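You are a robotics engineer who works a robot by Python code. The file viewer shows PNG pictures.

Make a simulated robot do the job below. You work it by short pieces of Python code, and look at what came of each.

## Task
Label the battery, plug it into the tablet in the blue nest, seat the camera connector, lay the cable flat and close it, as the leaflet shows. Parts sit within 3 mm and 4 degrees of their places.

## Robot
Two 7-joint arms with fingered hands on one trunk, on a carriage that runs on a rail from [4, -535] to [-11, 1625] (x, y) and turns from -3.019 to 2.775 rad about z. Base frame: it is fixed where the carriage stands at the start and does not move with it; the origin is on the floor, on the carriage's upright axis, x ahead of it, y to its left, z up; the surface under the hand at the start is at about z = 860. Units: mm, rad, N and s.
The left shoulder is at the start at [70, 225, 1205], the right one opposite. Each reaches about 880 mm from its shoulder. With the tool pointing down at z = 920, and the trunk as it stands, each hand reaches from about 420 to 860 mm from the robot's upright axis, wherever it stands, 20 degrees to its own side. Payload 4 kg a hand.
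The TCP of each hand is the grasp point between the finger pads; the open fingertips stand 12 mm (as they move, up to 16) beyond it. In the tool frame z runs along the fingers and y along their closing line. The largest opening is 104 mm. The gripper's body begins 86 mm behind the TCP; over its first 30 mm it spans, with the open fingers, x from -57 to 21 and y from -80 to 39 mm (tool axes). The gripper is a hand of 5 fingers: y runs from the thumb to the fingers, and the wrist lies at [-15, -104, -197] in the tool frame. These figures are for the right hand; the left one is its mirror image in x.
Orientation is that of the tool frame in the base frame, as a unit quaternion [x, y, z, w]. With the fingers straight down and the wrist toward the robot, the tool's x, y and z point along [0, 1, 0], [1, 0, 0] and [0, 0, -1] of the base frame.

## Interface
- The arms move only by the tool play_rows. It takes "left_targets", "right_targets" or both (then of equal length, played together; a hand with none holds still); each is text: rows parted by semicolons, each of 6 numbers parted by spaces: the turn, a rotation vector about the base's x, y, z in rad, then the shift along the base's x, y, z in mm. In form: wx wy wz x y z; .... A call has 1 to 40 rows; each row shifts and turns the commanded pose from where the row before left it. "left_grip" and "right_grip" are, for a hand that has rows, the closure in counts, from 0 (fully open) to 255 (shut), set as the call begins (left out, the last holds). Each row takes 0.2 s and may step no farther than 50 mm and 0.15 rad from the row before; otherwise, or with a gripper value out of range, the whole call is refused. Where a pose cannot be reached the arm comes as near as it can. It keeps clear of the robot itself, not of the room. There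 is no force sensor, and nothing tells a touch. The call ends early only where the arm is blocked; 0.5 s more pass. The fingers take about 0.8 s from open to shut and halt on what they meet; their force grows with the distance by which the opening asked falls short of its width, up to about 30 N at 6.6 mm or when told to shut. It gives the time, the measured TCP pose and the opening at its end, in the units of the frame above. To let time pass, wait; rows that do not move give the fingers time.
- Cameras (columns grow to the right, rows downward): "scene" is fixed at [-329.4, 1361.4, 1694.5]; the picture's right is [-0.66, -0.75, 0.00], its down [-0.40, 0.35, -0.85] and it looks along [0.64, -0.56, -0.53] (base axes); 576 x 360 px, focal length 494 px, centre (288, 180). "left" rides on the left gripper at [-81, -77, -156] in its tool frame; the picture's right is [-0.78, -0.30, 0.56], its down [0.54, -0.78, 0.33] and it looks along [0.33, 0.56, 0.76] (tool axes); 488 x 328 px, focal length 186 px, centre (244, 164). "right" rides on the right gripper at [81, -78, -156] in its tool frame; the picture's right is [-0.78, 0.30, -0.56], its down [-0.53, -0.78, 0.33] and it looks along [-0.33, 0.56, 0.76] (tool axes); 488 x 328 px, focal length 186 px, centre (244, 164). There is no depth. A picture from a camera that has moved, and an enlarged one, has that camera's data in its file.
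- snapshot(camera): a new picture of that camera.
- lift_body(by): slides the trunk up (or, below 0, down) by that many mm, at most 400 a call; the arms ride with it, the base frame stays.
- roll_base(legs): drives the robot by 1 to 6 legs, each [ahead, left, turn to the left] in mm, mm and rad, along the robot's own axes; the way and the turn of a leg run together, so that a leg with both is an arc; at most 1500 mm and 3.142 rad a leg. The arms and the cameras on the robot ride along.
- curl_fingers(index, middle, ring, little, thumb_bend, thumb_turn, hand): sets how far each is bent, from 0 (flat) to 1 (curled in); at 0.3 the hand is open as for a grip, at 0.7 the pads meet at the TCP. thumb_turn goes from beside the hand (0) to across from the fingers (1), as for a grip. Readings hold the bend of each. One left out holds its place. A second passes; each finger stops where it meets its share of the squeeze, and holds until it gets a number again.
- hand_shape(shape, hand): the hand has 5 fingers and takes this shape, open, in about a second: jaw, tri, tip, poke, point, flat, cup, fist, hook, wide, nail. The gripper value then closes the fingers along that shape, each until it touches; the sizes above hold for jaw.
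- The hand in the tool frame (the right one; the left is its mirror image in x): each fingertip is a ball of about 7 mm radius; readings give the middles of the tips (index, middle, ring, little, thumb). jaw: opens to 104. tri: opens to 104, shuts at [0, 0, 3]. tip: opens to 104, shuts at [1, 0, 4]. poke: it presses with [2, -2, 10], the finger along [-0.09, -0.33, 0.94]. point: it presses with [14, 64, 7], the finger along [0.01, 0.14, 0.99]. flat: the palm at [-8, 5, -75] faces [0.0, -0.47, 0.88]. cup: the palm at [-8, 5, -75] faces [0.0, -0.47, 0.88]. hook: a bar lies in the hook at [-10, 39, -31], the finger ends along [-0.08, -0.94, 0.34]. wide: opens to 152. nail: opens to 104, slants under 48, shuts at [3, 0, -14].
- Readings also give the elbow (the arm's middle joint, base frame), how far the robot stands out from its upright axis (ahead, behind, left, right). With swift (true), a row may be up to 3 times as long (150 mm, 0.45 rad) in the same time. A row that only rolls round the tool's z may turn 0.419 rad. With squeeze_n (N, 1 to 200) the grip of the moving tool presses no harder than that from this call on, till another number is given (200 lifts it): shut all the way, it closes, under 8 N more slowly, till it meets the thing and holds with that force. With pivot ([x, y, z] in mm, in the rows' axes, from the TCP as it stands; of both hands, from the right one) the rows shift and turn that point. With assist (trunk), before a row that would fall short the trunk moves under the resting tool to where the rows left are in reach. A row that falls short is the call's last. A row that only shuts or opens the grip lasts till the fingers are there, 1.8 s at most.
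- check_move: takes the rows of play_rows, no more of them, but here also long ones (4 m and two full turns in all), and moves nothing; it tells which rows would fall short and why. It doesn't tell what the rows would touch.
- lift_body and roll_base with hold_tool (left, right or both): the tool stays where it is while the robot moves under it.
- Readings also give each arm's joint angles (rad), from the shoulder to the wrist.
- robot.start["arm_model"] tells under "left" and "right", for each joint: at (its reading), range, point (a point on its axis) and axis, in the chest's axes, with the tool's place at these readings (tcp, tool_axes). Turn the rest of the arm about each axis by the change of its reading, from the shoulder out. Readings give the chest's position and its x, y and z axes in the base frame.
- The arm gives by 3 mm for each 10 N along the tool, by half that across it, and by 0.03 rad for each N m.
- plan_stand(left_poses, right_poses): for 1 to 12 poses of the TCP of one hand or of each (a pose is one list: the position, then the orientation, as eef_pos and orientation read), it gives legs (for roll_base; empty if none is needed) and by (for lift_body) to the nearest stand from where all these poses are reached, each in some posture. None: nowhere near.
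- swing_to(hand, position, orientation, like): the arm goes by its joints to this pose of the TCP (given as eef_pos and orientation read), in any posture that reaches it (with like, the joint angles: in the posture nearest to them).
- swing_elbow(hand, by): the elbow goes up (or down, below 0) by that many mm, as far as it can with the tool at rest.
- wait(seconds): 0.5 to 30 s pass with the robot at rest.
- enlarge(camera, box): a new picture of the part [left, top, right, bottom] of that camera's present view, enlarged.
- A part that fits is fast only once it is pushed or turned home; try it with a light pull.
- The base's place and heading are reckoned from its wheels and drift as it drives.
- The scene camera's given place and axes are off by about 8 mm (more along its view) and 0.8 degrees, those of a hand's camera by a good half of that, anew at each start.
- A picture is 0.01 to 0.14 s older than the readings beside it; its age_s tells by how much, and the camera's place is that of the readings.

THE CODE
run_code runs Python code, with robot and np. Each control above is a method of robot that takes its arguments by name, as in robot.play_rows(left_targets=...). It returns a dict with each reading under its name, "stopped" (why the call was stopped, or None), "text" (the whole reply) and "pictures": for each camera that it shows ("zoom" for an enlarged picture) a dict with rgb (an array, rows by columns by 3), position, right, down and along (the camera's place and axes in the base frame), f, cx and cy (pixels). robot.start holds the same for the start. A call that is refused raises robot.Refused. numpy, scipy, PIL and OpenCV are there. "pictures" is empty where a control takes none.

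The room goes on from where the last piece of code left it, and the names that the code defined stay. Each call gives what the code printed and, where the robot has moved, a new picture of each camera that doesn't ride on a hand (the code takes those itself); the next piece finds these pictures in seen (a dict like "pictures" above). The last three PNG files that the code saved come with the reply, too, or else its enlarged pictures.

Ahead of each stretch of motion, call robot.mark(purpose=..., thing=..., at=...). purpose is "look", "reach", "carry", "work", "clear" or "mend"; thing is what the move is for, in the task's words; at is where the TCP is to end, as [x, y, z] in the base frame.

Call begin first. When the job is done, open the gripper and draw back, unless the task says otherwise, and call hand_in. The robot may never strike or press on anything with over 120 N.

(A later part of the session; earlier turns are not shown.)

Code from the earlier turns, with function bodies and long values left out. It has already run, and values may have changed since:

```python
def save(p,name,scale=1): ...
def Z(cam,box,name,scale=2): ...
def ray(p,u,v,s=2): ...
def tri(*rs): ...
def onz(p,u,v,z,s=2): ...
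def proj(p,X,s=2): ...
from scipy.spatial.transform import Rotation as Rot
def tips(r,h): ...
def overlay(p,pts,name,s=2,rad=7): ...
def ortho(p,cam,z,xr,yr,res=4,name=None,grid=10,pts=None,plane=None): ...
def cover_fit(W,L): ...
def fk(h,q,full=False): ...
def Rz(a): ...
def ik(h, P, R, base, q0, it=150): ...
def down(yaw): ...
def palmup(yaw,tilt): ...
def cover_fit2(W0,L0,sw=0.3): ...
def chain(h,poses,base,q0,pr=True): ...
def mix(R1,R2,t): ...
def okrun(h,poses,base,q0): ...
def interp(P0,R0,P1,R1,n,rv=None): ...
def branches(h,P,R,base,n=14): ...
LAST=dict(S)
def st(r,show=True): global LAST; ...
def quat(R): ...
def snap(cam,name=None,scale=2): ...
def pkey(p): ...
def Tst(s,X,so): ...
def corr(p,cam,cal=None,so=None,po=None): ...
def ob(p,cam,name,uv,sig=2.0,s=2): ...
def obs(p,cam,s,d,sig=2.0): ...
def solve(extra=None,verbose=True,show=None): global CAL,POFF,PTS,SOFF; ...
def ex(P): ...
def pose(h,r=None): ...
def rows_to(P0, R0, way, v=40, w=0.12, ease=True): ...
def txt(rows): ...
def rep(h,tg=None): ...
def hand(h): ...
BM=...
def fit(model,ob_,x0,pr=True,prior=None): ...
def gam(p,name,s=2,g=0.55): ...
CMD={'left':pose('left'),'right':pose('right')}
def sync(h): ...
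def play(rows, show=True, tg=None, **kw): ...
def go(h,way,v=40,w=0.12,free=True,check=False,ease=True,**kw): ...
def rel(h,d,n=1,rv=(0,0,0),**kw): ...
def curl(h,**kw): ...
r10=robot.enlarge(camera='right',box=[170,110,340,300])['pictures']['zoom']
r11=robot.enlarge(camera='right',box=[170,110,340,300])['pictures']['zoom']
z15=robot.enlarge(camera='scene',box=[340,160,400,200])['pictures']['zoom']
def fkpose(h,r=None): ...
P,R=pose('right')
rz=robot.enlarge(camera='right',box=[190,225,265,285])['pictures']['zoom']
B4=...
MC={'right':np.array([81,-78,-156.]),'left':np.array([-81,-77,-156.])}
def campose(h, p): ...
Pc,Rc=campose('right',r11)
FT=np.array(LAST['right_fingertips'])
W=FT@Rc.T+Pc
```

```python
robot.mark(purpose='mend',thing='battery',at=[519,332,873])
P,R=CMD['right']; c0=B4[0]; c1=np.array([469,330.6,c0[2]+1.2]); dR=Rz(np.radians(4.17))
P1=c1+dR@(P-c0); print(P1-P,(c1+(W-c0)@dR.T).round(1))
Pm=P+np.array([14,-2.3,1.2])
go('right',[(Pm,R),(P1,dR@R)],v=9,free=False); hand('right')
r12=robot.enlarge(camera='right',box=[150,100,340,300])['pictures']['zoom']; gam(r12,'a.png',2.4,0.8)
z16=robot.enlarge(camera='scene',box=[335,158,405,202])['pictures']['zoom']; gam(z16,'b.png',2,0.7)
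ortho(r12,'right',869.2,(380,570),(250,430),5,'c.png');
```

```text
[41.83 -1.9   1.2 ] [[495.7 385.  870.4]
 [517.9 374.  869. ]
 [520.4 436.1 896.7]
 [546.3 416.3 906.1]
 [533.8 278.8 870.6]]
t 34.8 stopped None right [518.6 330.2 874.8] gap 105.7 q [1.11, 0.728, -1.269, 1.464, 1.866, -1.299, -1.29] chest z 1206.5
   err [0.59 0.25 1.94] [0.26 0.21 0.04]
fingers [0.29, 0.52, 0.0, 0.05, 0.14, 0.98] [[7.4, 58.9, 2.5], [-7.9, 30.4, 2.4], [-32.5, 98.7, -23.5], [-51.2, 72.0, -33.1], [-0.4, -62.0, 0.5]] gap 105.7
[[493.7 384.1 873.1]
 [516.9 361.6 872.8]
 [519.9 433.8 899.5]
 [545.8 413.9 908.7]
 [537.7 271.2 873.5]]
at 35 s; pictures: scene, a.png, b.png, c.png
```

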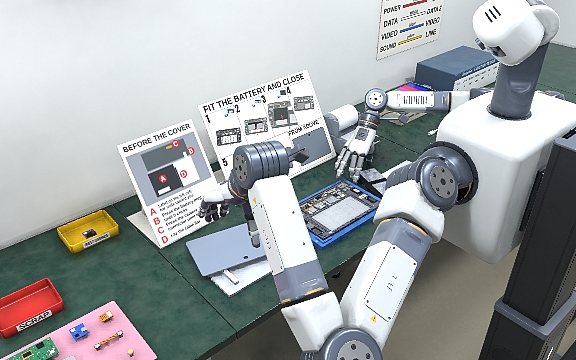

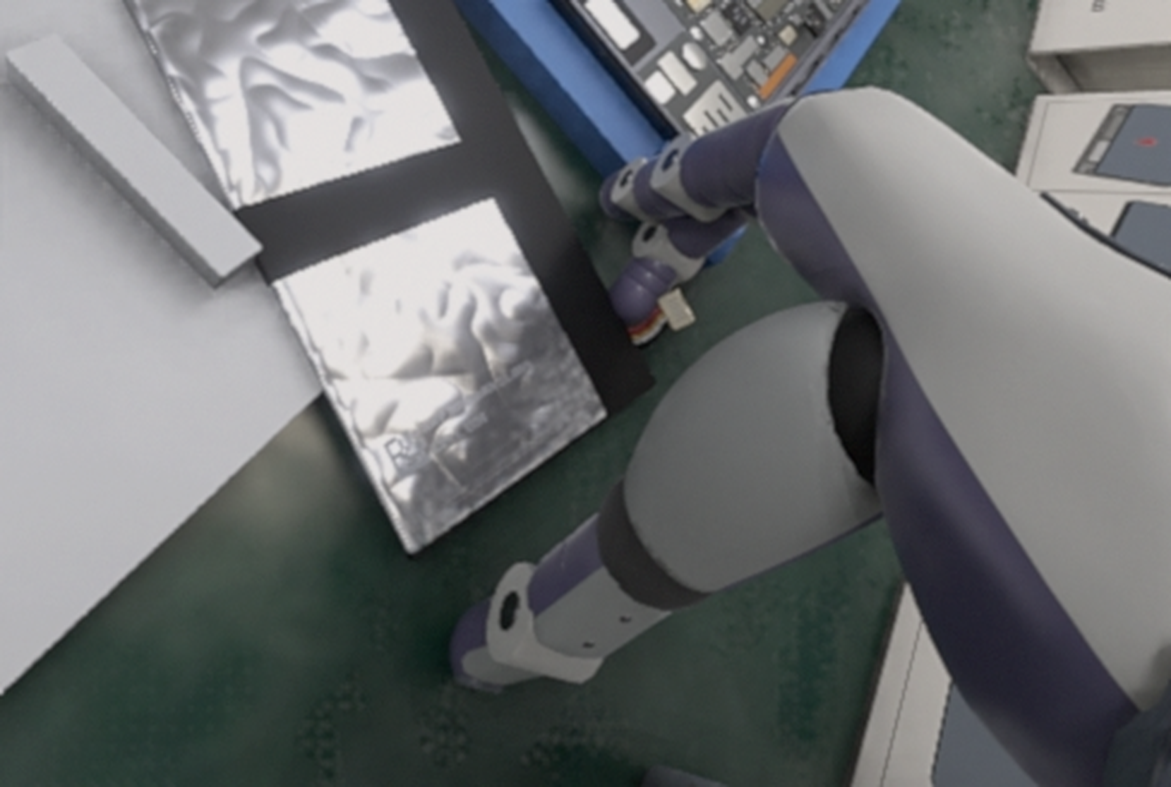

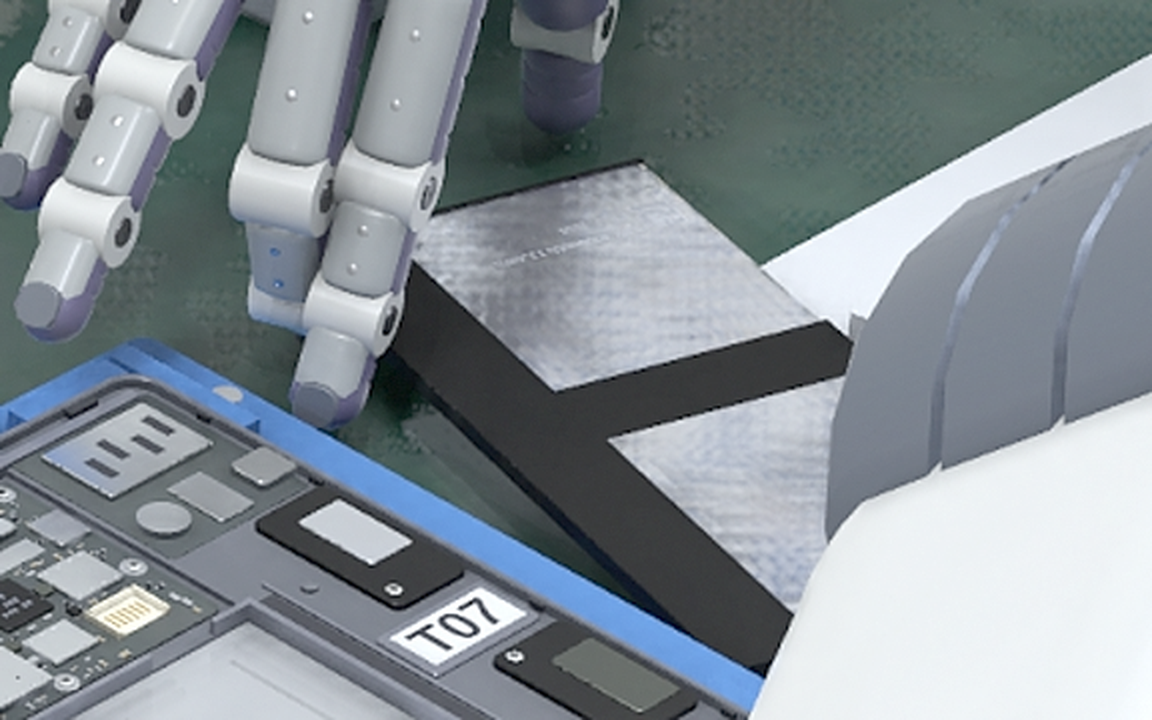

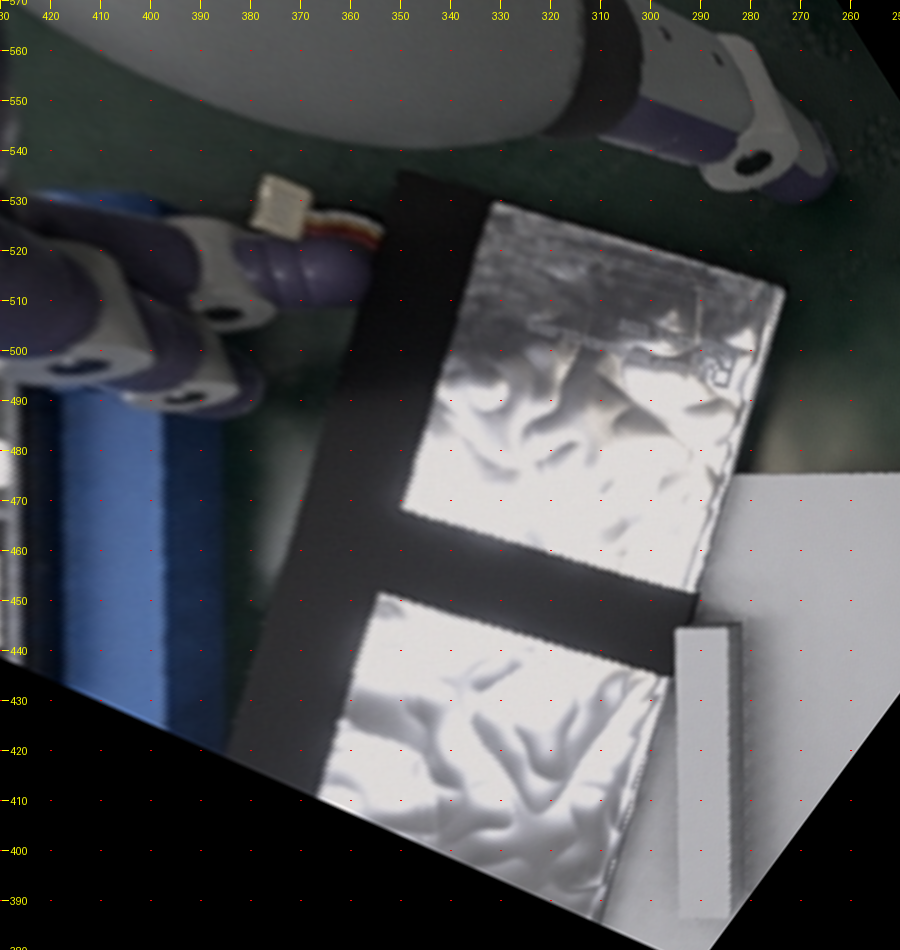

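```python
for i in range(3):
    st(robot.wait(seconds=0.5),False); print(LAST['time_s'],LAST['right_bend'],LAST['right_fingertips'],LAST['right_eef_pos'])
r13=robot.enlarge(camera='right',box=[150,100,340,300])['pictures']['zoom']; gam(r13,'a.png',2.4,0.8)
z17=robot.enlarge(camera='scene',box=[330,135,410,195])['pictures']['zoom']; gam(z17,'b.png',2,0.7)
```

```text
35.3 [0.29, 0.52, 0.0, 0.05, 0.15, 0.98] [[7.4, 58.9, 2.5], [-7.9, 30.4, 2.4], [-32.5, 98.7, -23.5], [-51.2, 72.0, -33.1], [0.6, -61.3, 1.0]] [518.6, 330.3, 874.8]
35.8 [0.29, 0.52, 0.0, 0.05, 0.15, 0.98] [[7.4, 58.9, 2.5], [-7.9, 30.4, 2.4], [-32.5, 98.7, -23.5], [-51.2, 72.0, -33.1], [0.6, -61.3, 1.0]] [518.6, 330.2, 874.8]
36.3 [0.28, 0.52, 0.0, 0.05, 0.15, 0.98] [[6.9, 61.6, 2.2], [-7.9, 30.4, 2.4], [-32.5, 98.7, -23.5], [-51.2, 72.0, -33.1], [0.6, -61.3, 1.0]] [518.6, 330.2, 874.7]
at 36 s; pictures: scene, a.png, b.png
```

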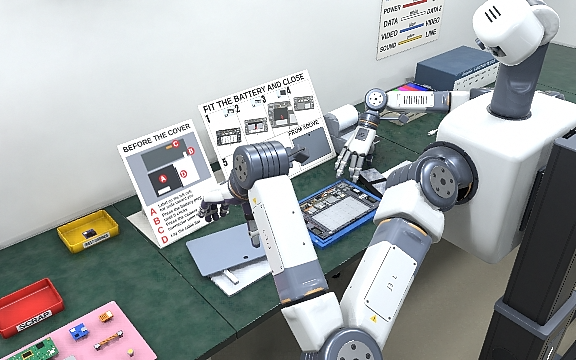

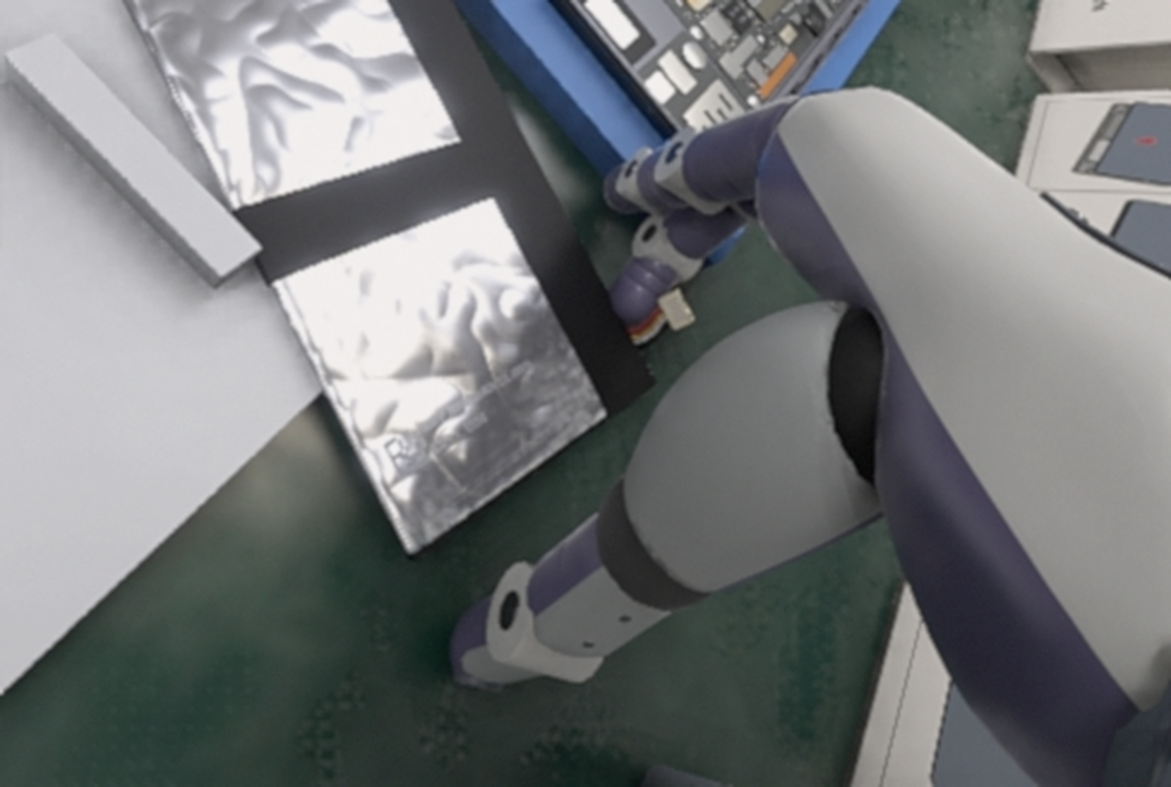

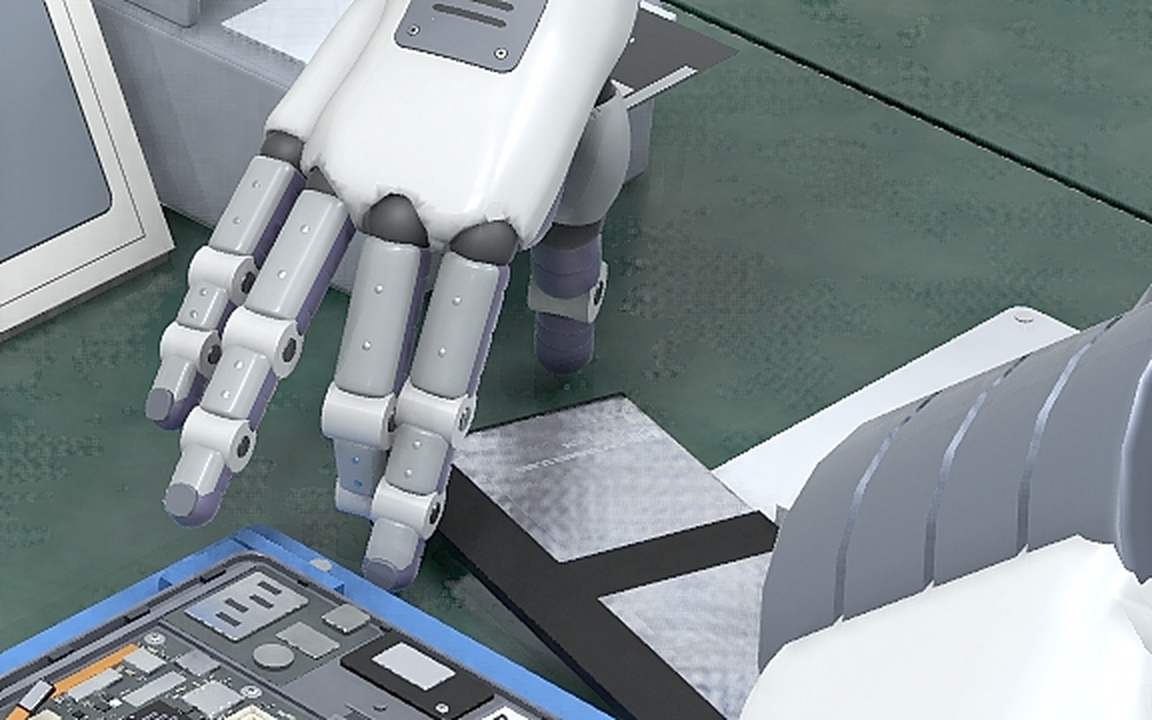

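```python
robot.mark(purpose='mend',thing='battery',at=[490,320,900])
curl('right',middle=0.45)
P,R=CMD['right']
go('right',[(P+[-2,-1,12],R),(P+[-22,-4,27],Rz(np.radians(-18))@R)],v=[10,20],free=False,squeeze_n=22)
st(robot.hand_shape(shape='tri',hand='right'),False); hand('right')
r14=robot.enlarge(camera='right',box=[130,70,340,300])['pictures']['zoom']; gam(r14,'a.png',2.4,0.8)
z18=robot.enlarge(camera='scene',box=[335,158,405,202])['pictures']['zoom']; gam(z18,'b.png',2,0.7)
ortho(r14,'right',869.2,(360,570),(250,430),5,'c.png');
```

```text
fingers [0.27, 0.45, 0.0, 0.05, 0.14, 0.98] [[7.6, 62.1, 0.5], [-9.6, 39.6, 4.1], [-32.5, 98.7, -23.5], [-51.2, 72.0, -33.1], [-0.1, -61.6, 0.6]] gap 109.2
[[490.3 386.1 873.8]
 [513.5 369.9 869.9]
 [517.6 432.8 898.2]
 [543.5 412.9 907.4]
 [535.  270.5 872.1]]
t 38.7 stopped None right [497.5 326.3 902. ] gap 109.1 q [1.119, 0.892, -1.279, 1.733, 1.777, -1.096, -0.883] chest z 1204.4
   err [1.49 0.35 2.14] [ 0.06  0.12 -0.14]
tri [0.31, 0.3, 0.92, 0.93, 0.33, 0.97] [[9.1, 56.9, 2.9], [-8.8, 58.8, 3.8], [-25.2, -6.6, -49.6], [-36.8, -8.3, -55.9], [-0.1, -58.4, 2.0]] gap 96.9
[[488.9 383.1 899.7]
 [506.8 384.8 898.8]
 [522.6 318.9 951.6]
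 [534.2 317.  957.9]
 [496.9 267.7 899.6]]
at 40 s; pictures: scene, a.png, b.png, c.png
```

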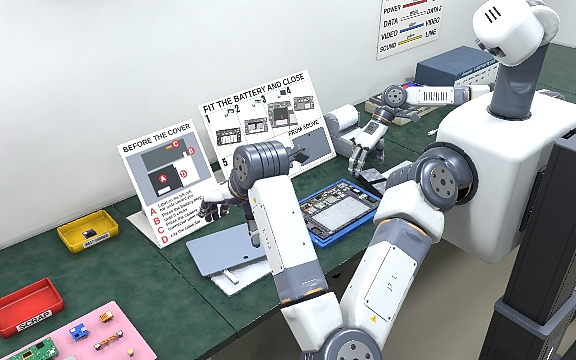

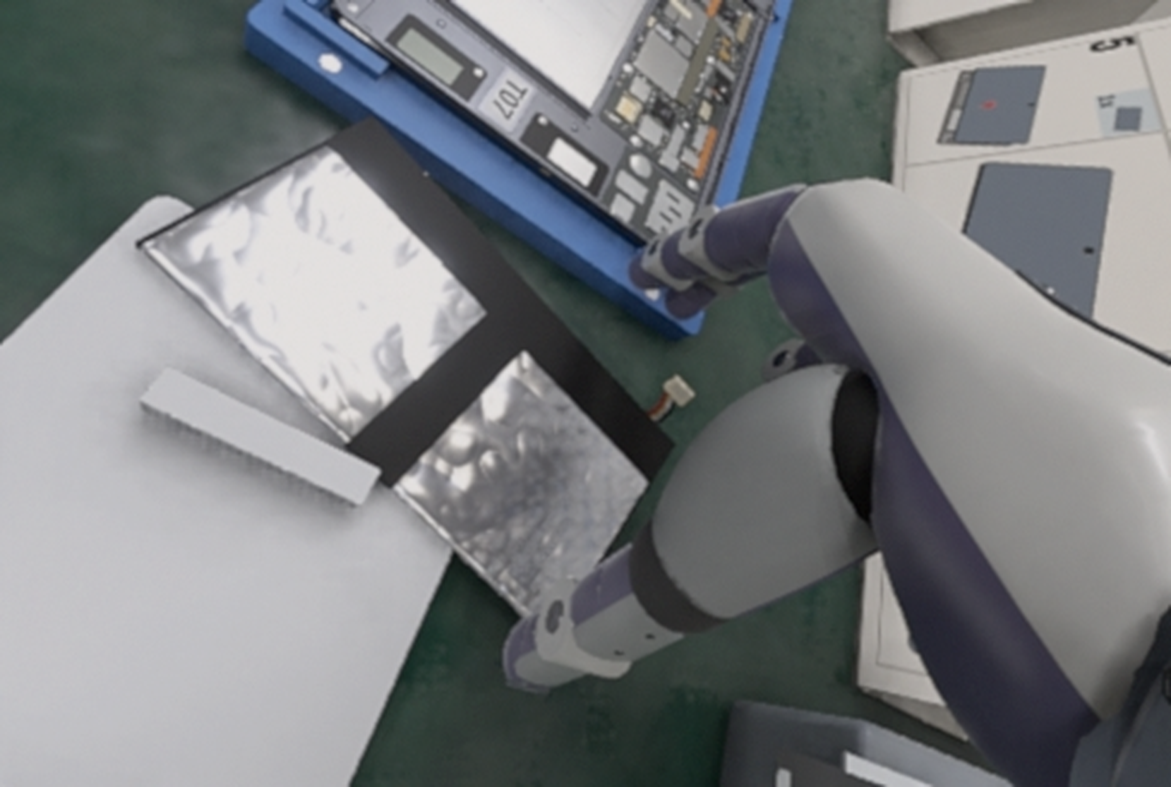

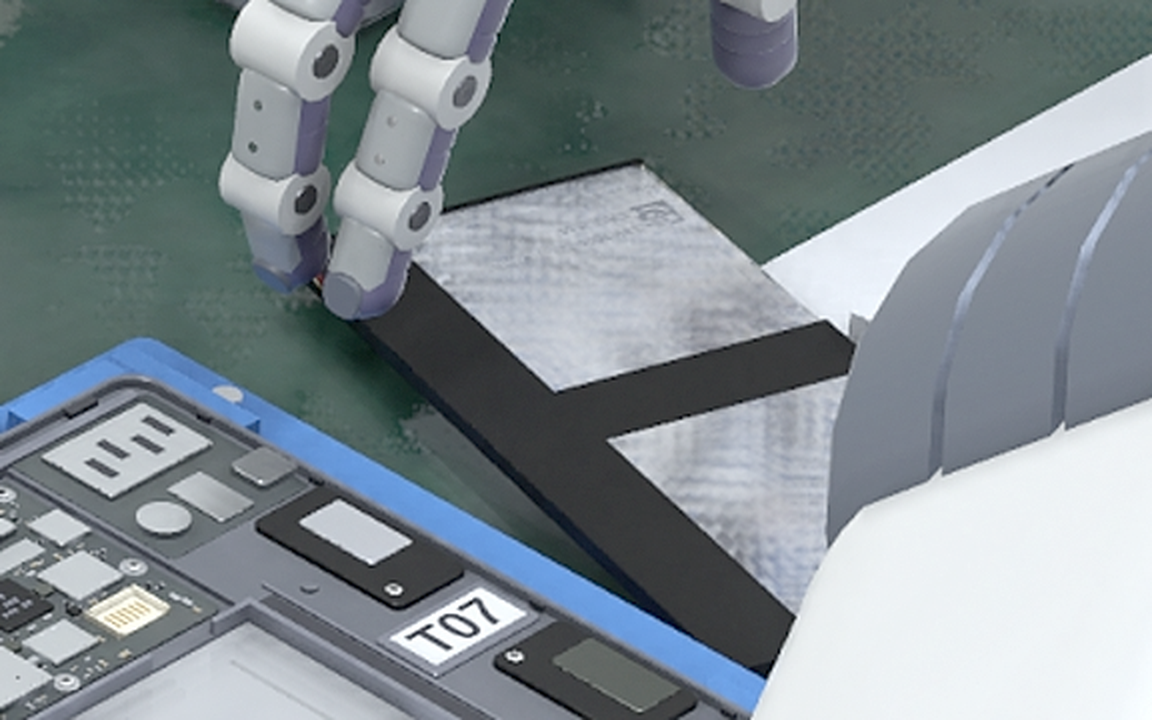

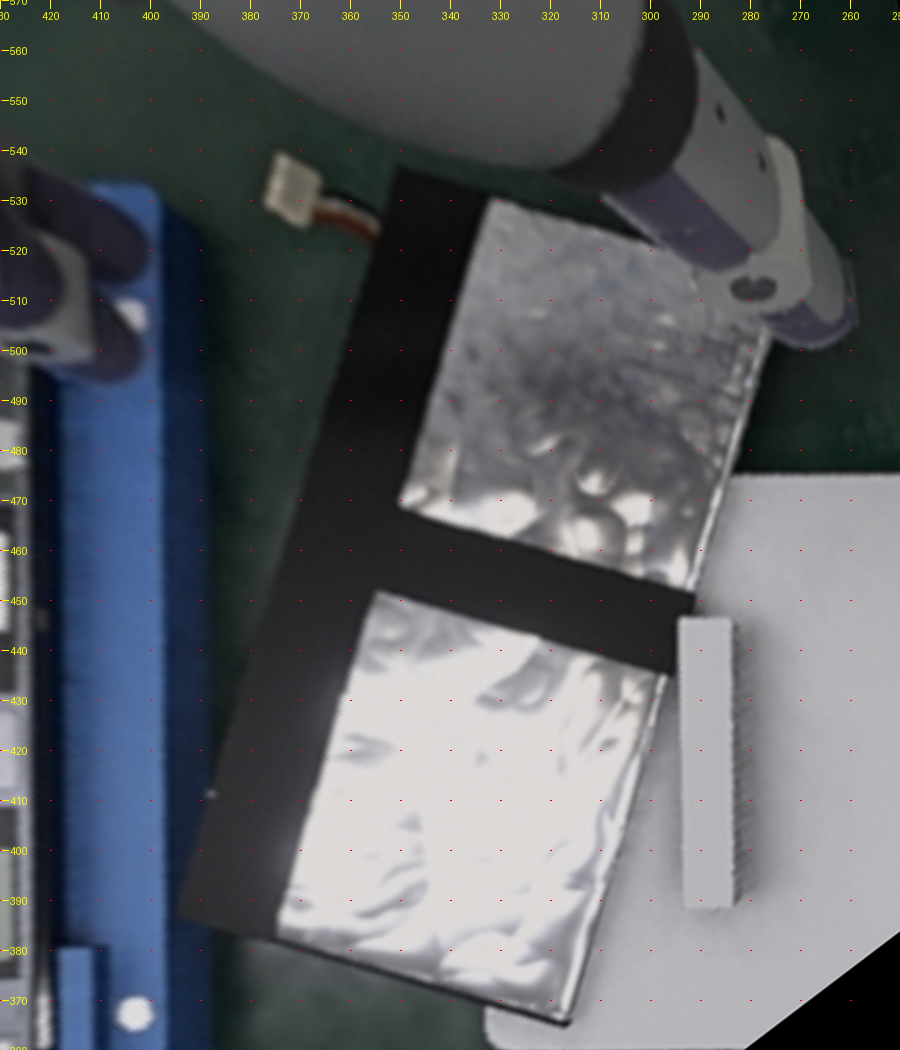

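```python
CMD['right']=(CMD['right'][0]+[1.3,0.5,1.8],CMD['right'][1])
def go(h,way,v=40,w=0.12,check=False,ease=True,**kw):
    rows=rows_to(*CMD[h],way,v,w,ease)
    if check: return print(len(rows),robot.check_move(**{h+'_targets':txt(rows)})['text'])
    if 'grip' in kw: kw[h+'_grip']=kw.pop('grip')
    return play({h:rows},**kw)
def ctips(h): return np.array(LAST[h+'_fingertips'])@CMD[h][1].T+CMD[h][0]
B5=fit(BM,[(corr(r14,'right'),2.4,{'TR':(136,243),'BR':(372,116),'T4':(488,313),'T3':(524,350),'T2':(345,445),'T1':(389,489),'BL':(677,444),'CL':(650,482),'CR':(328,146)}),(corr(z18,'scene'),2,{'TL':(641,159),'T3':(558,392),'T4':(606,439),'T1':(826,320)})],([450,333,869],Rz(-0.28)))
c5=B5[0]*[1,1,0]; ya=Rot.from_matrix(B5[1]).as_euler('ZYX')[0]; es=np.array([np.cos(ya),np.sin(ya),0]); en=np.array([-es[1],es[0],0])
Rg=down(np.degrees(ya)+90+10)@Rot.from_rotvec([-np.radians(0.3),0,0]).as_matrix()
FTn=np.array([[9,51.5,4],[-9,52.5,4],[0,-52.5,2.6]])
Pg=c5+53*es-51.8*en+[0,0,869.4]-Rg@FTn[2]; W=FTn@Rg.T+Pg; print(Pg,W.round(1),(W-c5)@es,(W-c5)@en)
robot.mark(purpose='reach',thing='battery',at=[float(x) for x in Pg.round(0)])
go('right',[(Pg+[0,0,12],Rg)],v=12,grip=30); hand('right'); W=ctips('right'); print(W.round(1),(W-c5)@es,(W-c5)@en)
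```

```text
c [450.68 333.63 869.68] ypr [-16.25  -0.1    0.7 ] res px [ 1.  1. -0.  1. -0.  0. -1.  1.  2. -1.  4. -1. -1. -0. -2. -1. -0. -0. -0. -0. -0. -1.  2. -1.  2.  2.]
[492.78 321.24 872.27] [[489.4 373.4 868.5]
 [507.4 372.5 868.5]
 [487.1 269.1 869.4]] [26.08 43.63 53.  ] [ 49.06  53.17 -51.8 ]
t 41.2 stopped None right [492.2 319.2 884. ] gap 90.7 q [1.077, 0.927, -1.29, 1.77, 1.714, -1.011, -0.794] chest z 1204.4
   err [-0.58 -2.04 -0.27] [ 0.28  0.12 -0.06]
tri [0.35, 0.34, 0.95, 0.96, 0.36, 0.98] [[9.2, 52.6, 3.4], [-9.1, 54.7, 4.0], [-25.2, -7.2, -55.4], [-35.5, -8.6, -62.0], [0.2, -54.0, 2.9]] gap 90.7
[[488.8 372.5 881.1]
 [507.3 372.6 880.5]
 [516.5 308.7 939.3]
 [526.6 306.1 945.8]
 [486.1 265.6 880.6]]
[[489.4 374.5 881.2]
 [507.8 374.6 880.6]
 [517.  311.  939.6]
 [527.1 308.5 946.2]
 [486.7 267.6 881.1]] [25.69 43.35 70.   80.4  53.06] [ 50.11  55.36  -3.11  -2.74 -53.31]
at 41 s; pictures: scene
```

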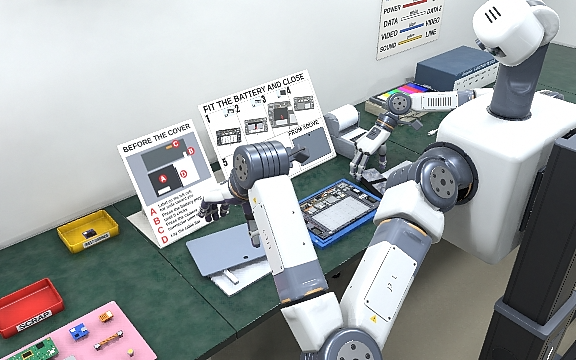

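```python
Pg=Pg+[1.0,0.8,0]
go('right',[(Pg,Rg)],v=6); print(LAST['right_bend'],LAST['right_fingertips']); W=ctips('right'); print(W.round(1))
r15=robot.enlarge(camera='right',box=[170,110,340,300])['pictures']['zoom']; overlay(corr(r15,'right'),W,'a.png',2.4); print(campose('right',r15)[0])
z19=robot.enlarge(camera='scene',box=[340,160,400,200])['pictures']['zoom']; overlay(corr(z19,'scene'),W,'b.png')
```

```text
t 42.2 stopped None right [491.3 320.2 872.3] gap 90.7 q [1.058, 0.916, -1.295, 1.754, 1.705, -0.995, -0.808] chest z 1204.4
   err [-2.48 -1.84  0.03] [ 0.28  0.12 -0.06]
[0.35, 0.34, 0.95, 0.96, 0.36, 0.98] [[9.2, 52.6, 3.4], [-9.1, 54.7, 4.0], [-25.2, -7.2, -55.4], [-35.5, -8.6, -62.0], [0.2, -54.0, 2.9]]
[[490.4 375.3 869.2]
 [508.8 375.4 868.6]
 [518.  311.8 927.6]
 [528.1 309.3 934.2]
 [487.7 268.4 869.1]]
0 573.1 179.0 25.2
1 622.6 209.9 24.4
2 800.2 397.8 36.7
3 864.3 424.7 37.3
4 459.3 589.3 34.2
[493.36 322.3  871.87]
0 357.2 399.5 41.1
1 277.0 358.2 40.7
2 513.9 -81.8 40.5
3 483.1 -141.7 40.4
4 780.2 188.9 39.6
at 42 s; pictures: scene, a.png, b.png
```

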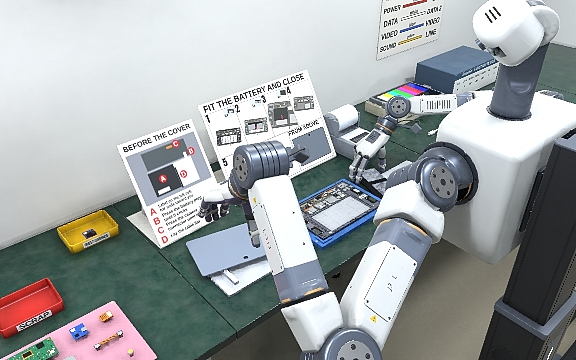

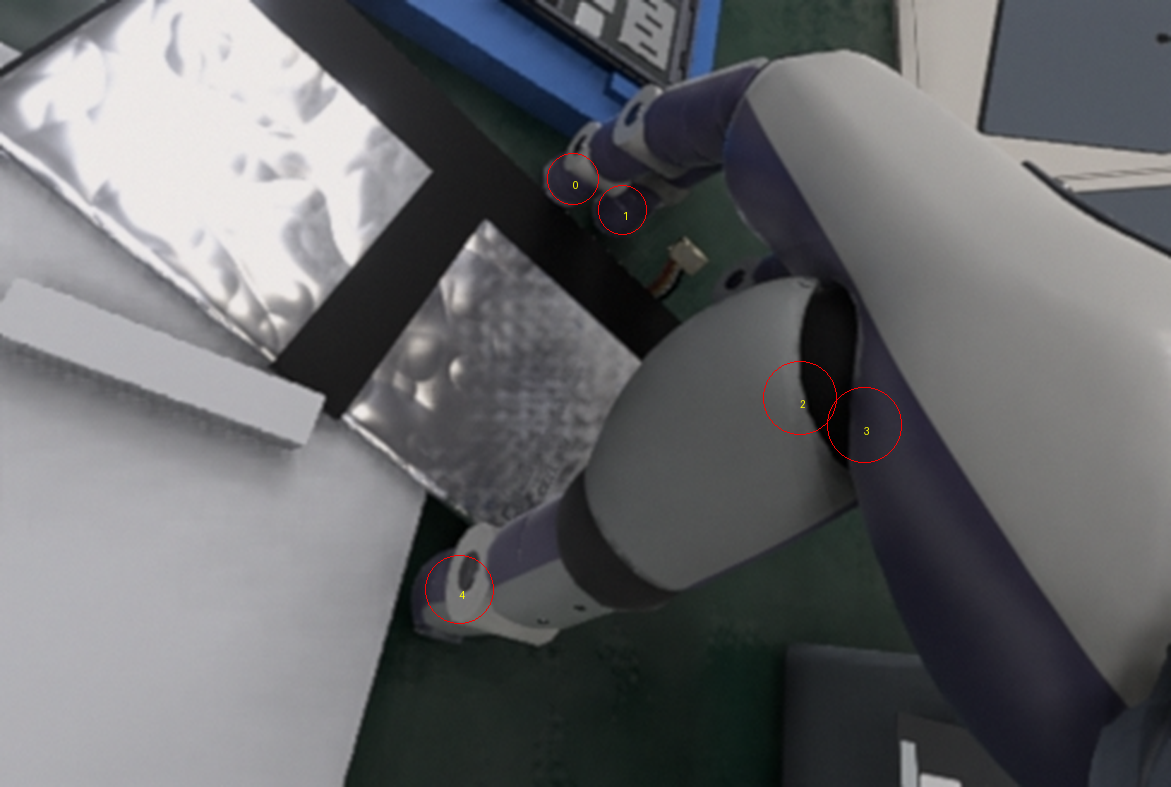

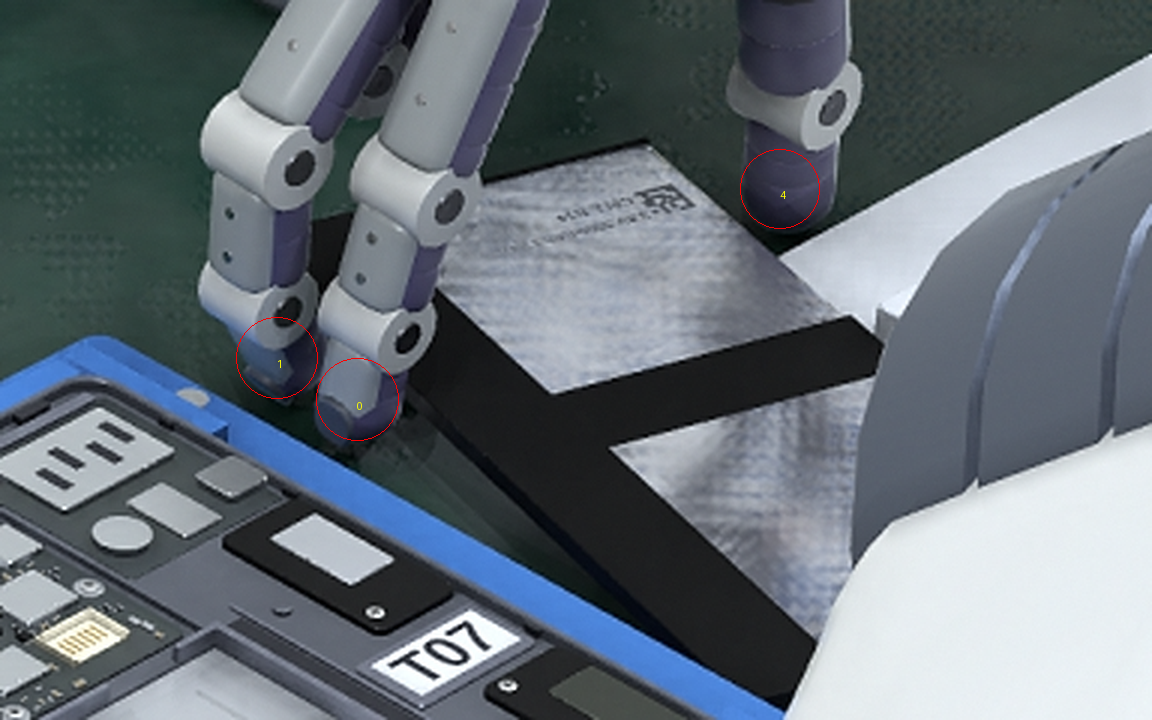

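```python
rel('right',[0,0,0],1,grip=255,squeeze_n=22); print(LAST['right_bend'],LAST['right_fingertips']); W=ctips('right'); print(W.round(1),(W-c5)@es,(W-c5)@en)
r16=robot.enlarge(camera='right',box=[170,110,340,300])['pictures']['zoom']; overlay(corr(r16,'right'),W,'a.png',2.4); print(campose('right',r16)[0])
z20=robot.enlarge(camera='scene',box=[340,160,400,200])['pictures']['zoom']; gam(z20,'b.png',2,0.7)
```

```text
t 43.4 stopped None right [491.5 320.4 872.3] gap 76.7 q [1.058, 0.916, -1.295, 1.754, 1.703, -0.995, -0.808] chest z 1204.4
   err [-2.28 -1.64  0.03] [ 0.27  0.   -0.06]
[0.38, 0.41, 0.97, 0.98, 0.42, 0.99] [[8.6, 47.7, 4.8], [-8.9, 45.0, 2.9], [-25.2, -7.0, -57.4], [-35.3, -8.0, -64.1], [0.3, -45.7, 2.4]]
[[490.4 370.4 867.7]
 [507.5 365.8 869.6]
 [518.  312.  929.6]
 [528.  309.9 936.3]
 [488.5 276.7 869.6]] [27.87 45.57 70.71 80.83 52.26] [ 46.44  46.81  -1.88  -1.14 -44.11]
0 566.6 195.7 25.4
1 615.8 235.1 25.1
2 809.0 396.0 37.1
3 873.9 420.7 37.7
4 474.3 549.2 33.3
[493.67 322.48 871.94]
at 43 s; pictures: scene, a.png, b.png
```

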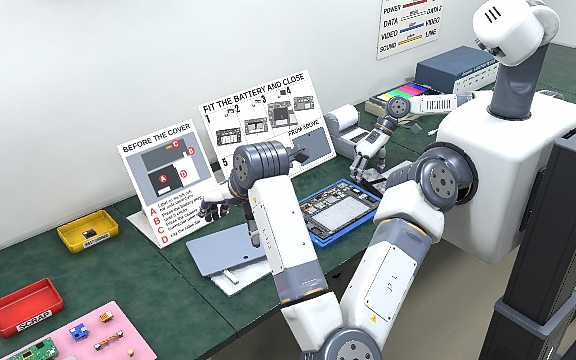

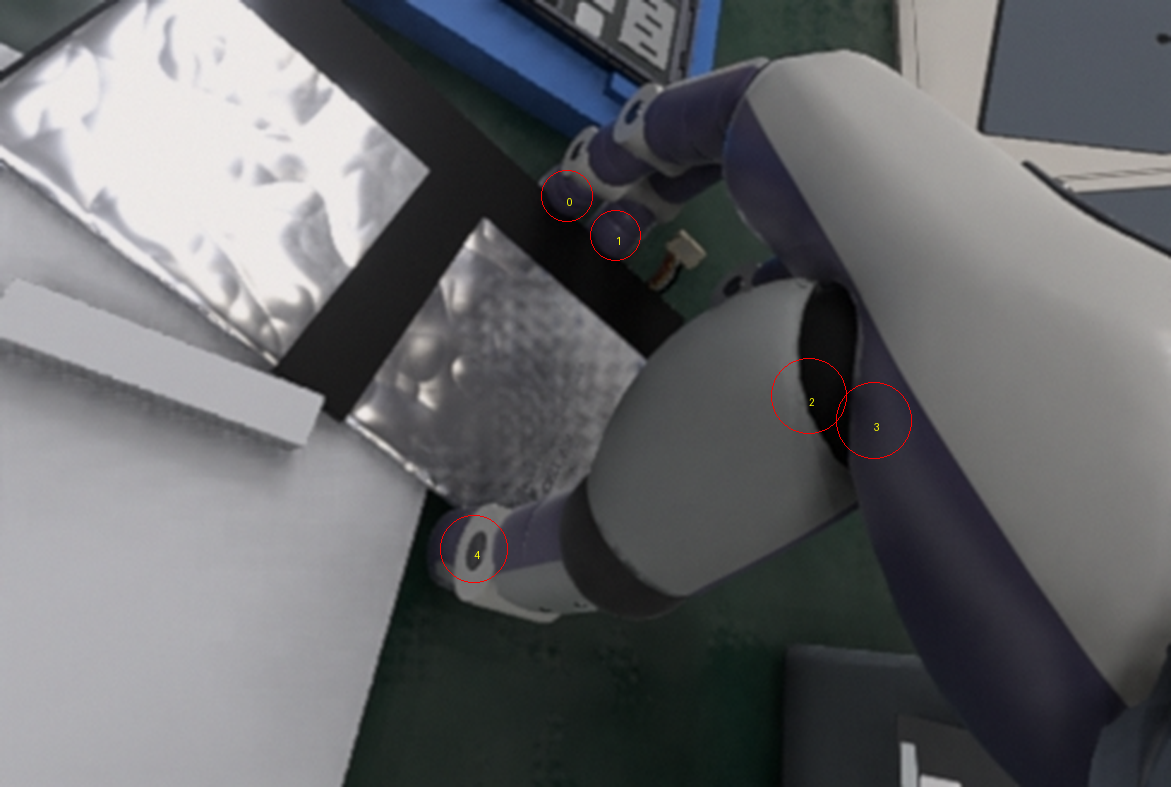

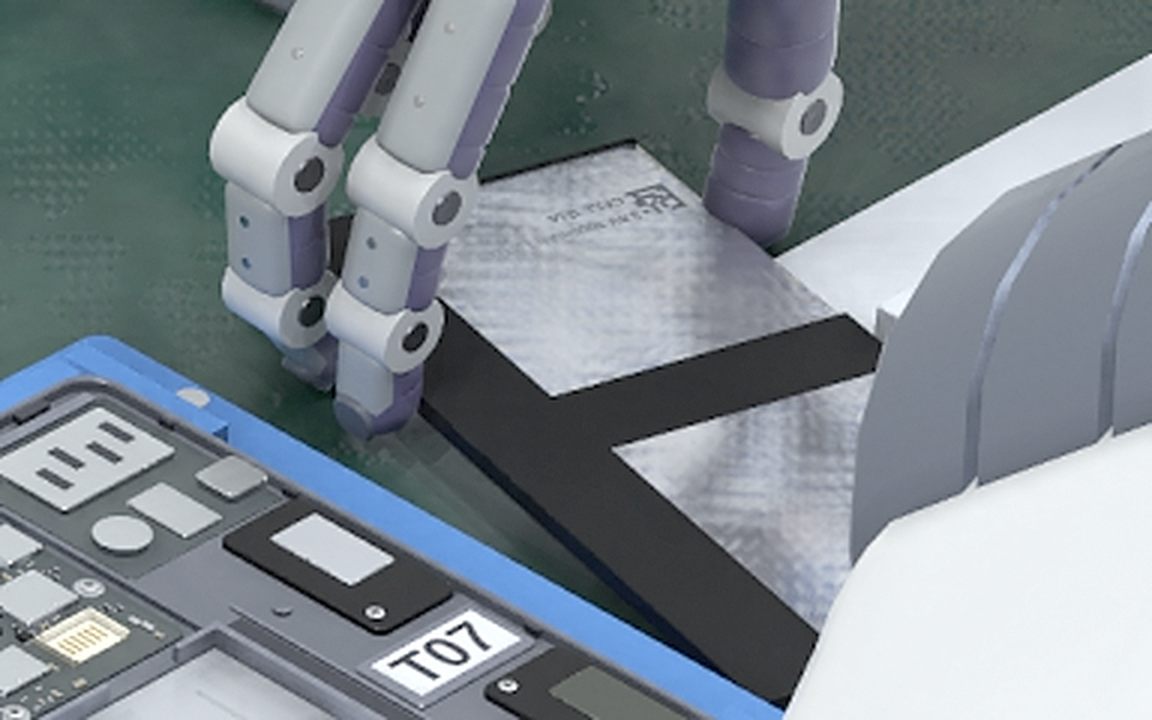

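```python
robot.mark(purpose='carry',thing='battery',at=[405,485,890])
rel('right',[0.5,0,14],3); print(LAST['right_bend'],LAST['right_fingertips'])
r17=robot.enlarge(camera='right',box=[130,90,340,300])['pictures']['zoom']; gam(r17,'a.png',2.4,0.8); print(campose('right',r17)[0])
z21=robot.enlarge(camera='scene',box=[340,158,406,202])['pictures']['zoom']; gam(z21,'b.png',2,0.7)
```

```text
t 44.5 stopped None right [493.5 322.9 885.5] gap 74.8 q [1.077, 0.923, -1.283, 1.77, 1.71, -1.018, -0.789] chest z 1204.3
   err [-0.78  0.86 -0.77] [ 0.16  0.01 -0.06]
[0.39, 0.41, 1.0, 1.0, 0.44, 0.99] [[8.7, 47.0, 4.0], [-8.9, 45.0, 2.9], [-24.8, -5.1, -65.3], [-37.1, -6.0, -70.5], [0.5, -43.8, 3.6]]
[493.65 321.57 884.99]
at 45 s; pictures: scene, a.png, b.png
```

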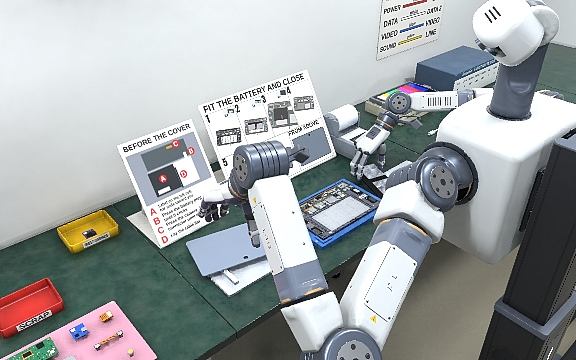

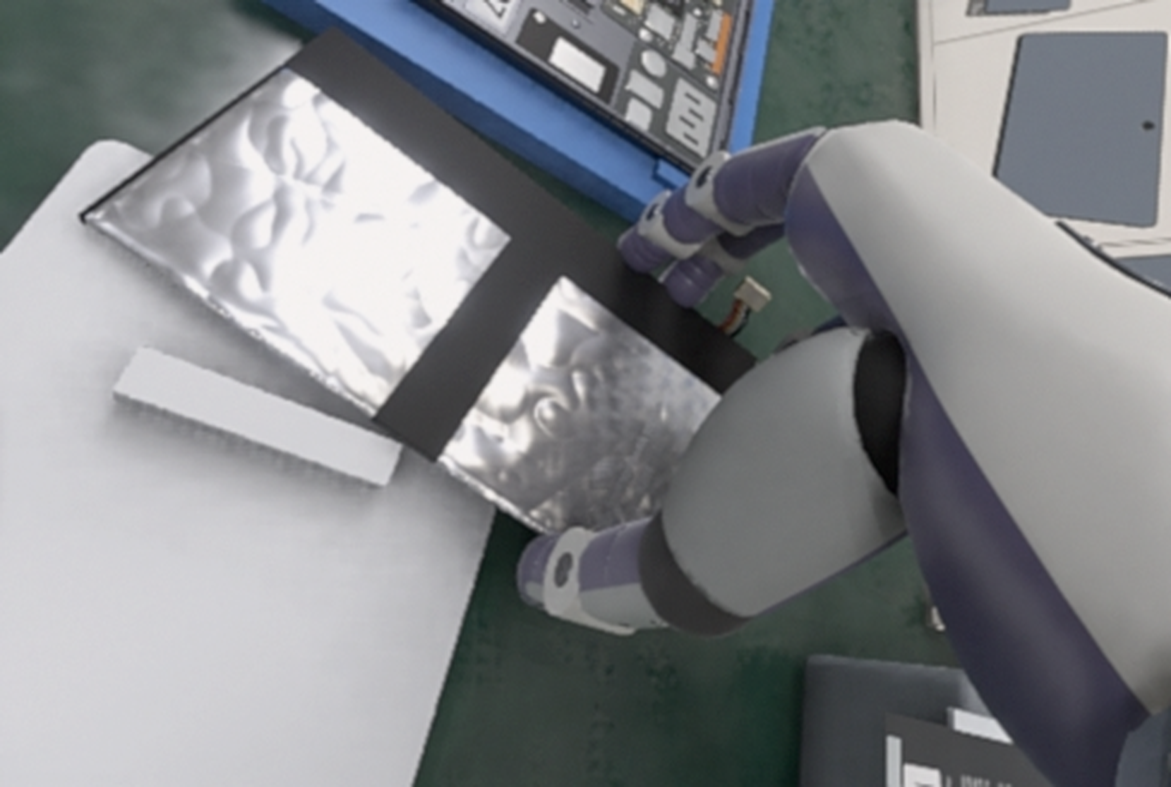

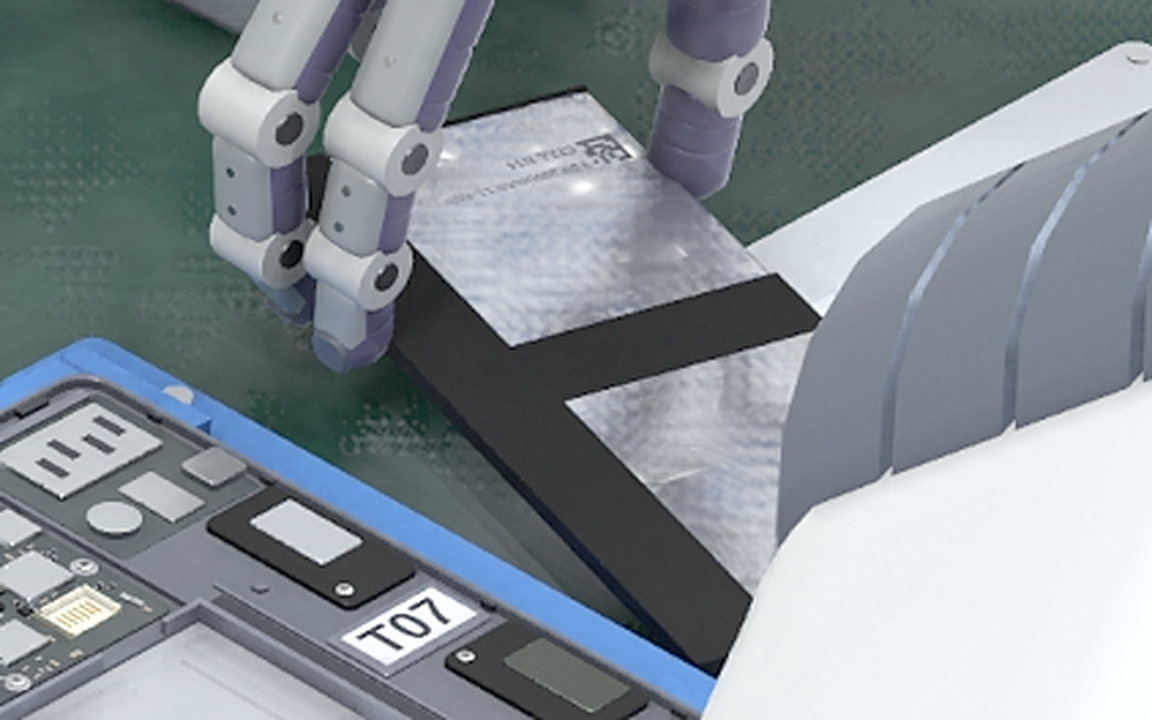

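```python
B6=fit(BM,[(corr(r17,'right'),2.4,{'TR':(80,215),'BR':(335,27),'T4':(512,238),'T3':(562,275),'T2':(372,419),'T1':(435,463),'CR':(286,67)}),(corr(z21,'scene'),2,{'TL':(586,87),'T3':(513,347),'T4':(565,402),'T1':(777,272)})],([450,333,879],Rz(-0.28)))
for n in ['BL','BR','TR','TL']: print(n,B6[0]+B6[1]@BM[n])
print((ctips('right')-B6[0])@B6[1])
```

```text
c [451.26 332.52 877.9 ] ypr [-14.23  -5.88   0.96] res px [ 0.  0. -1. -0.  0.  1. -0.  2.  3. -2.  4. -2.  2.  1. -0.  0.  2.  1.  2. -1.  2.  2.]
BL [535.94 352.31 886.52]
BR [386.1 390.3 870.6]
TR [366.57 312.74 869.28]
TL [516.41 274.74 885.2 ]
[[ 29.46  45.79   0.85]
 [ 47.19  46.23   0.11]
 [ 76.78  -0.43  66.15]
 [ 89.55   0.42  70.04]
 [ 50.07 -43.02   0.13]]
at 45 s; pictures: none, as the robot has not moved
```

```python
rel('right',[0,0,12],3); print(LAST['right_bend'],LAST['right_fingertips'])
r18=robot.enlarge(camera='right',box=[130,90,340,300])['pictures']['zoom']; gam(r18,'a.png',2.4,0.8); print(campose('right',r18)[0])
z22=robot.enlarge(camera='scene',box=[340,155,406,199])['pictures']['zoom']; gam(z22,'b.png',2,0.7)
```

```text
t 45.6 stopped None right [492.  322.8 897.9] gap 22.7 q [1.094, 0.929, -1.272, 1.782, 1.719, -1.038, -0.773] chest z 1204.4
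   err [-2.28  0.76 -0.37] [ 0.27  0.   -0.06]
[0.61, 0.6, 0.97, 0.97, 0.63, 1.0] [[8.6, 19.2, 4.0], [-8.4, 19.5, 3.2], [-24.5, -8.3, -57.8], [-35.9, -9.1, -63.1], [0.3, -13.4, 1.9]]
[494.47 322.88 899.44]
at 46 s; pictures: scene, a.png, b.png
```

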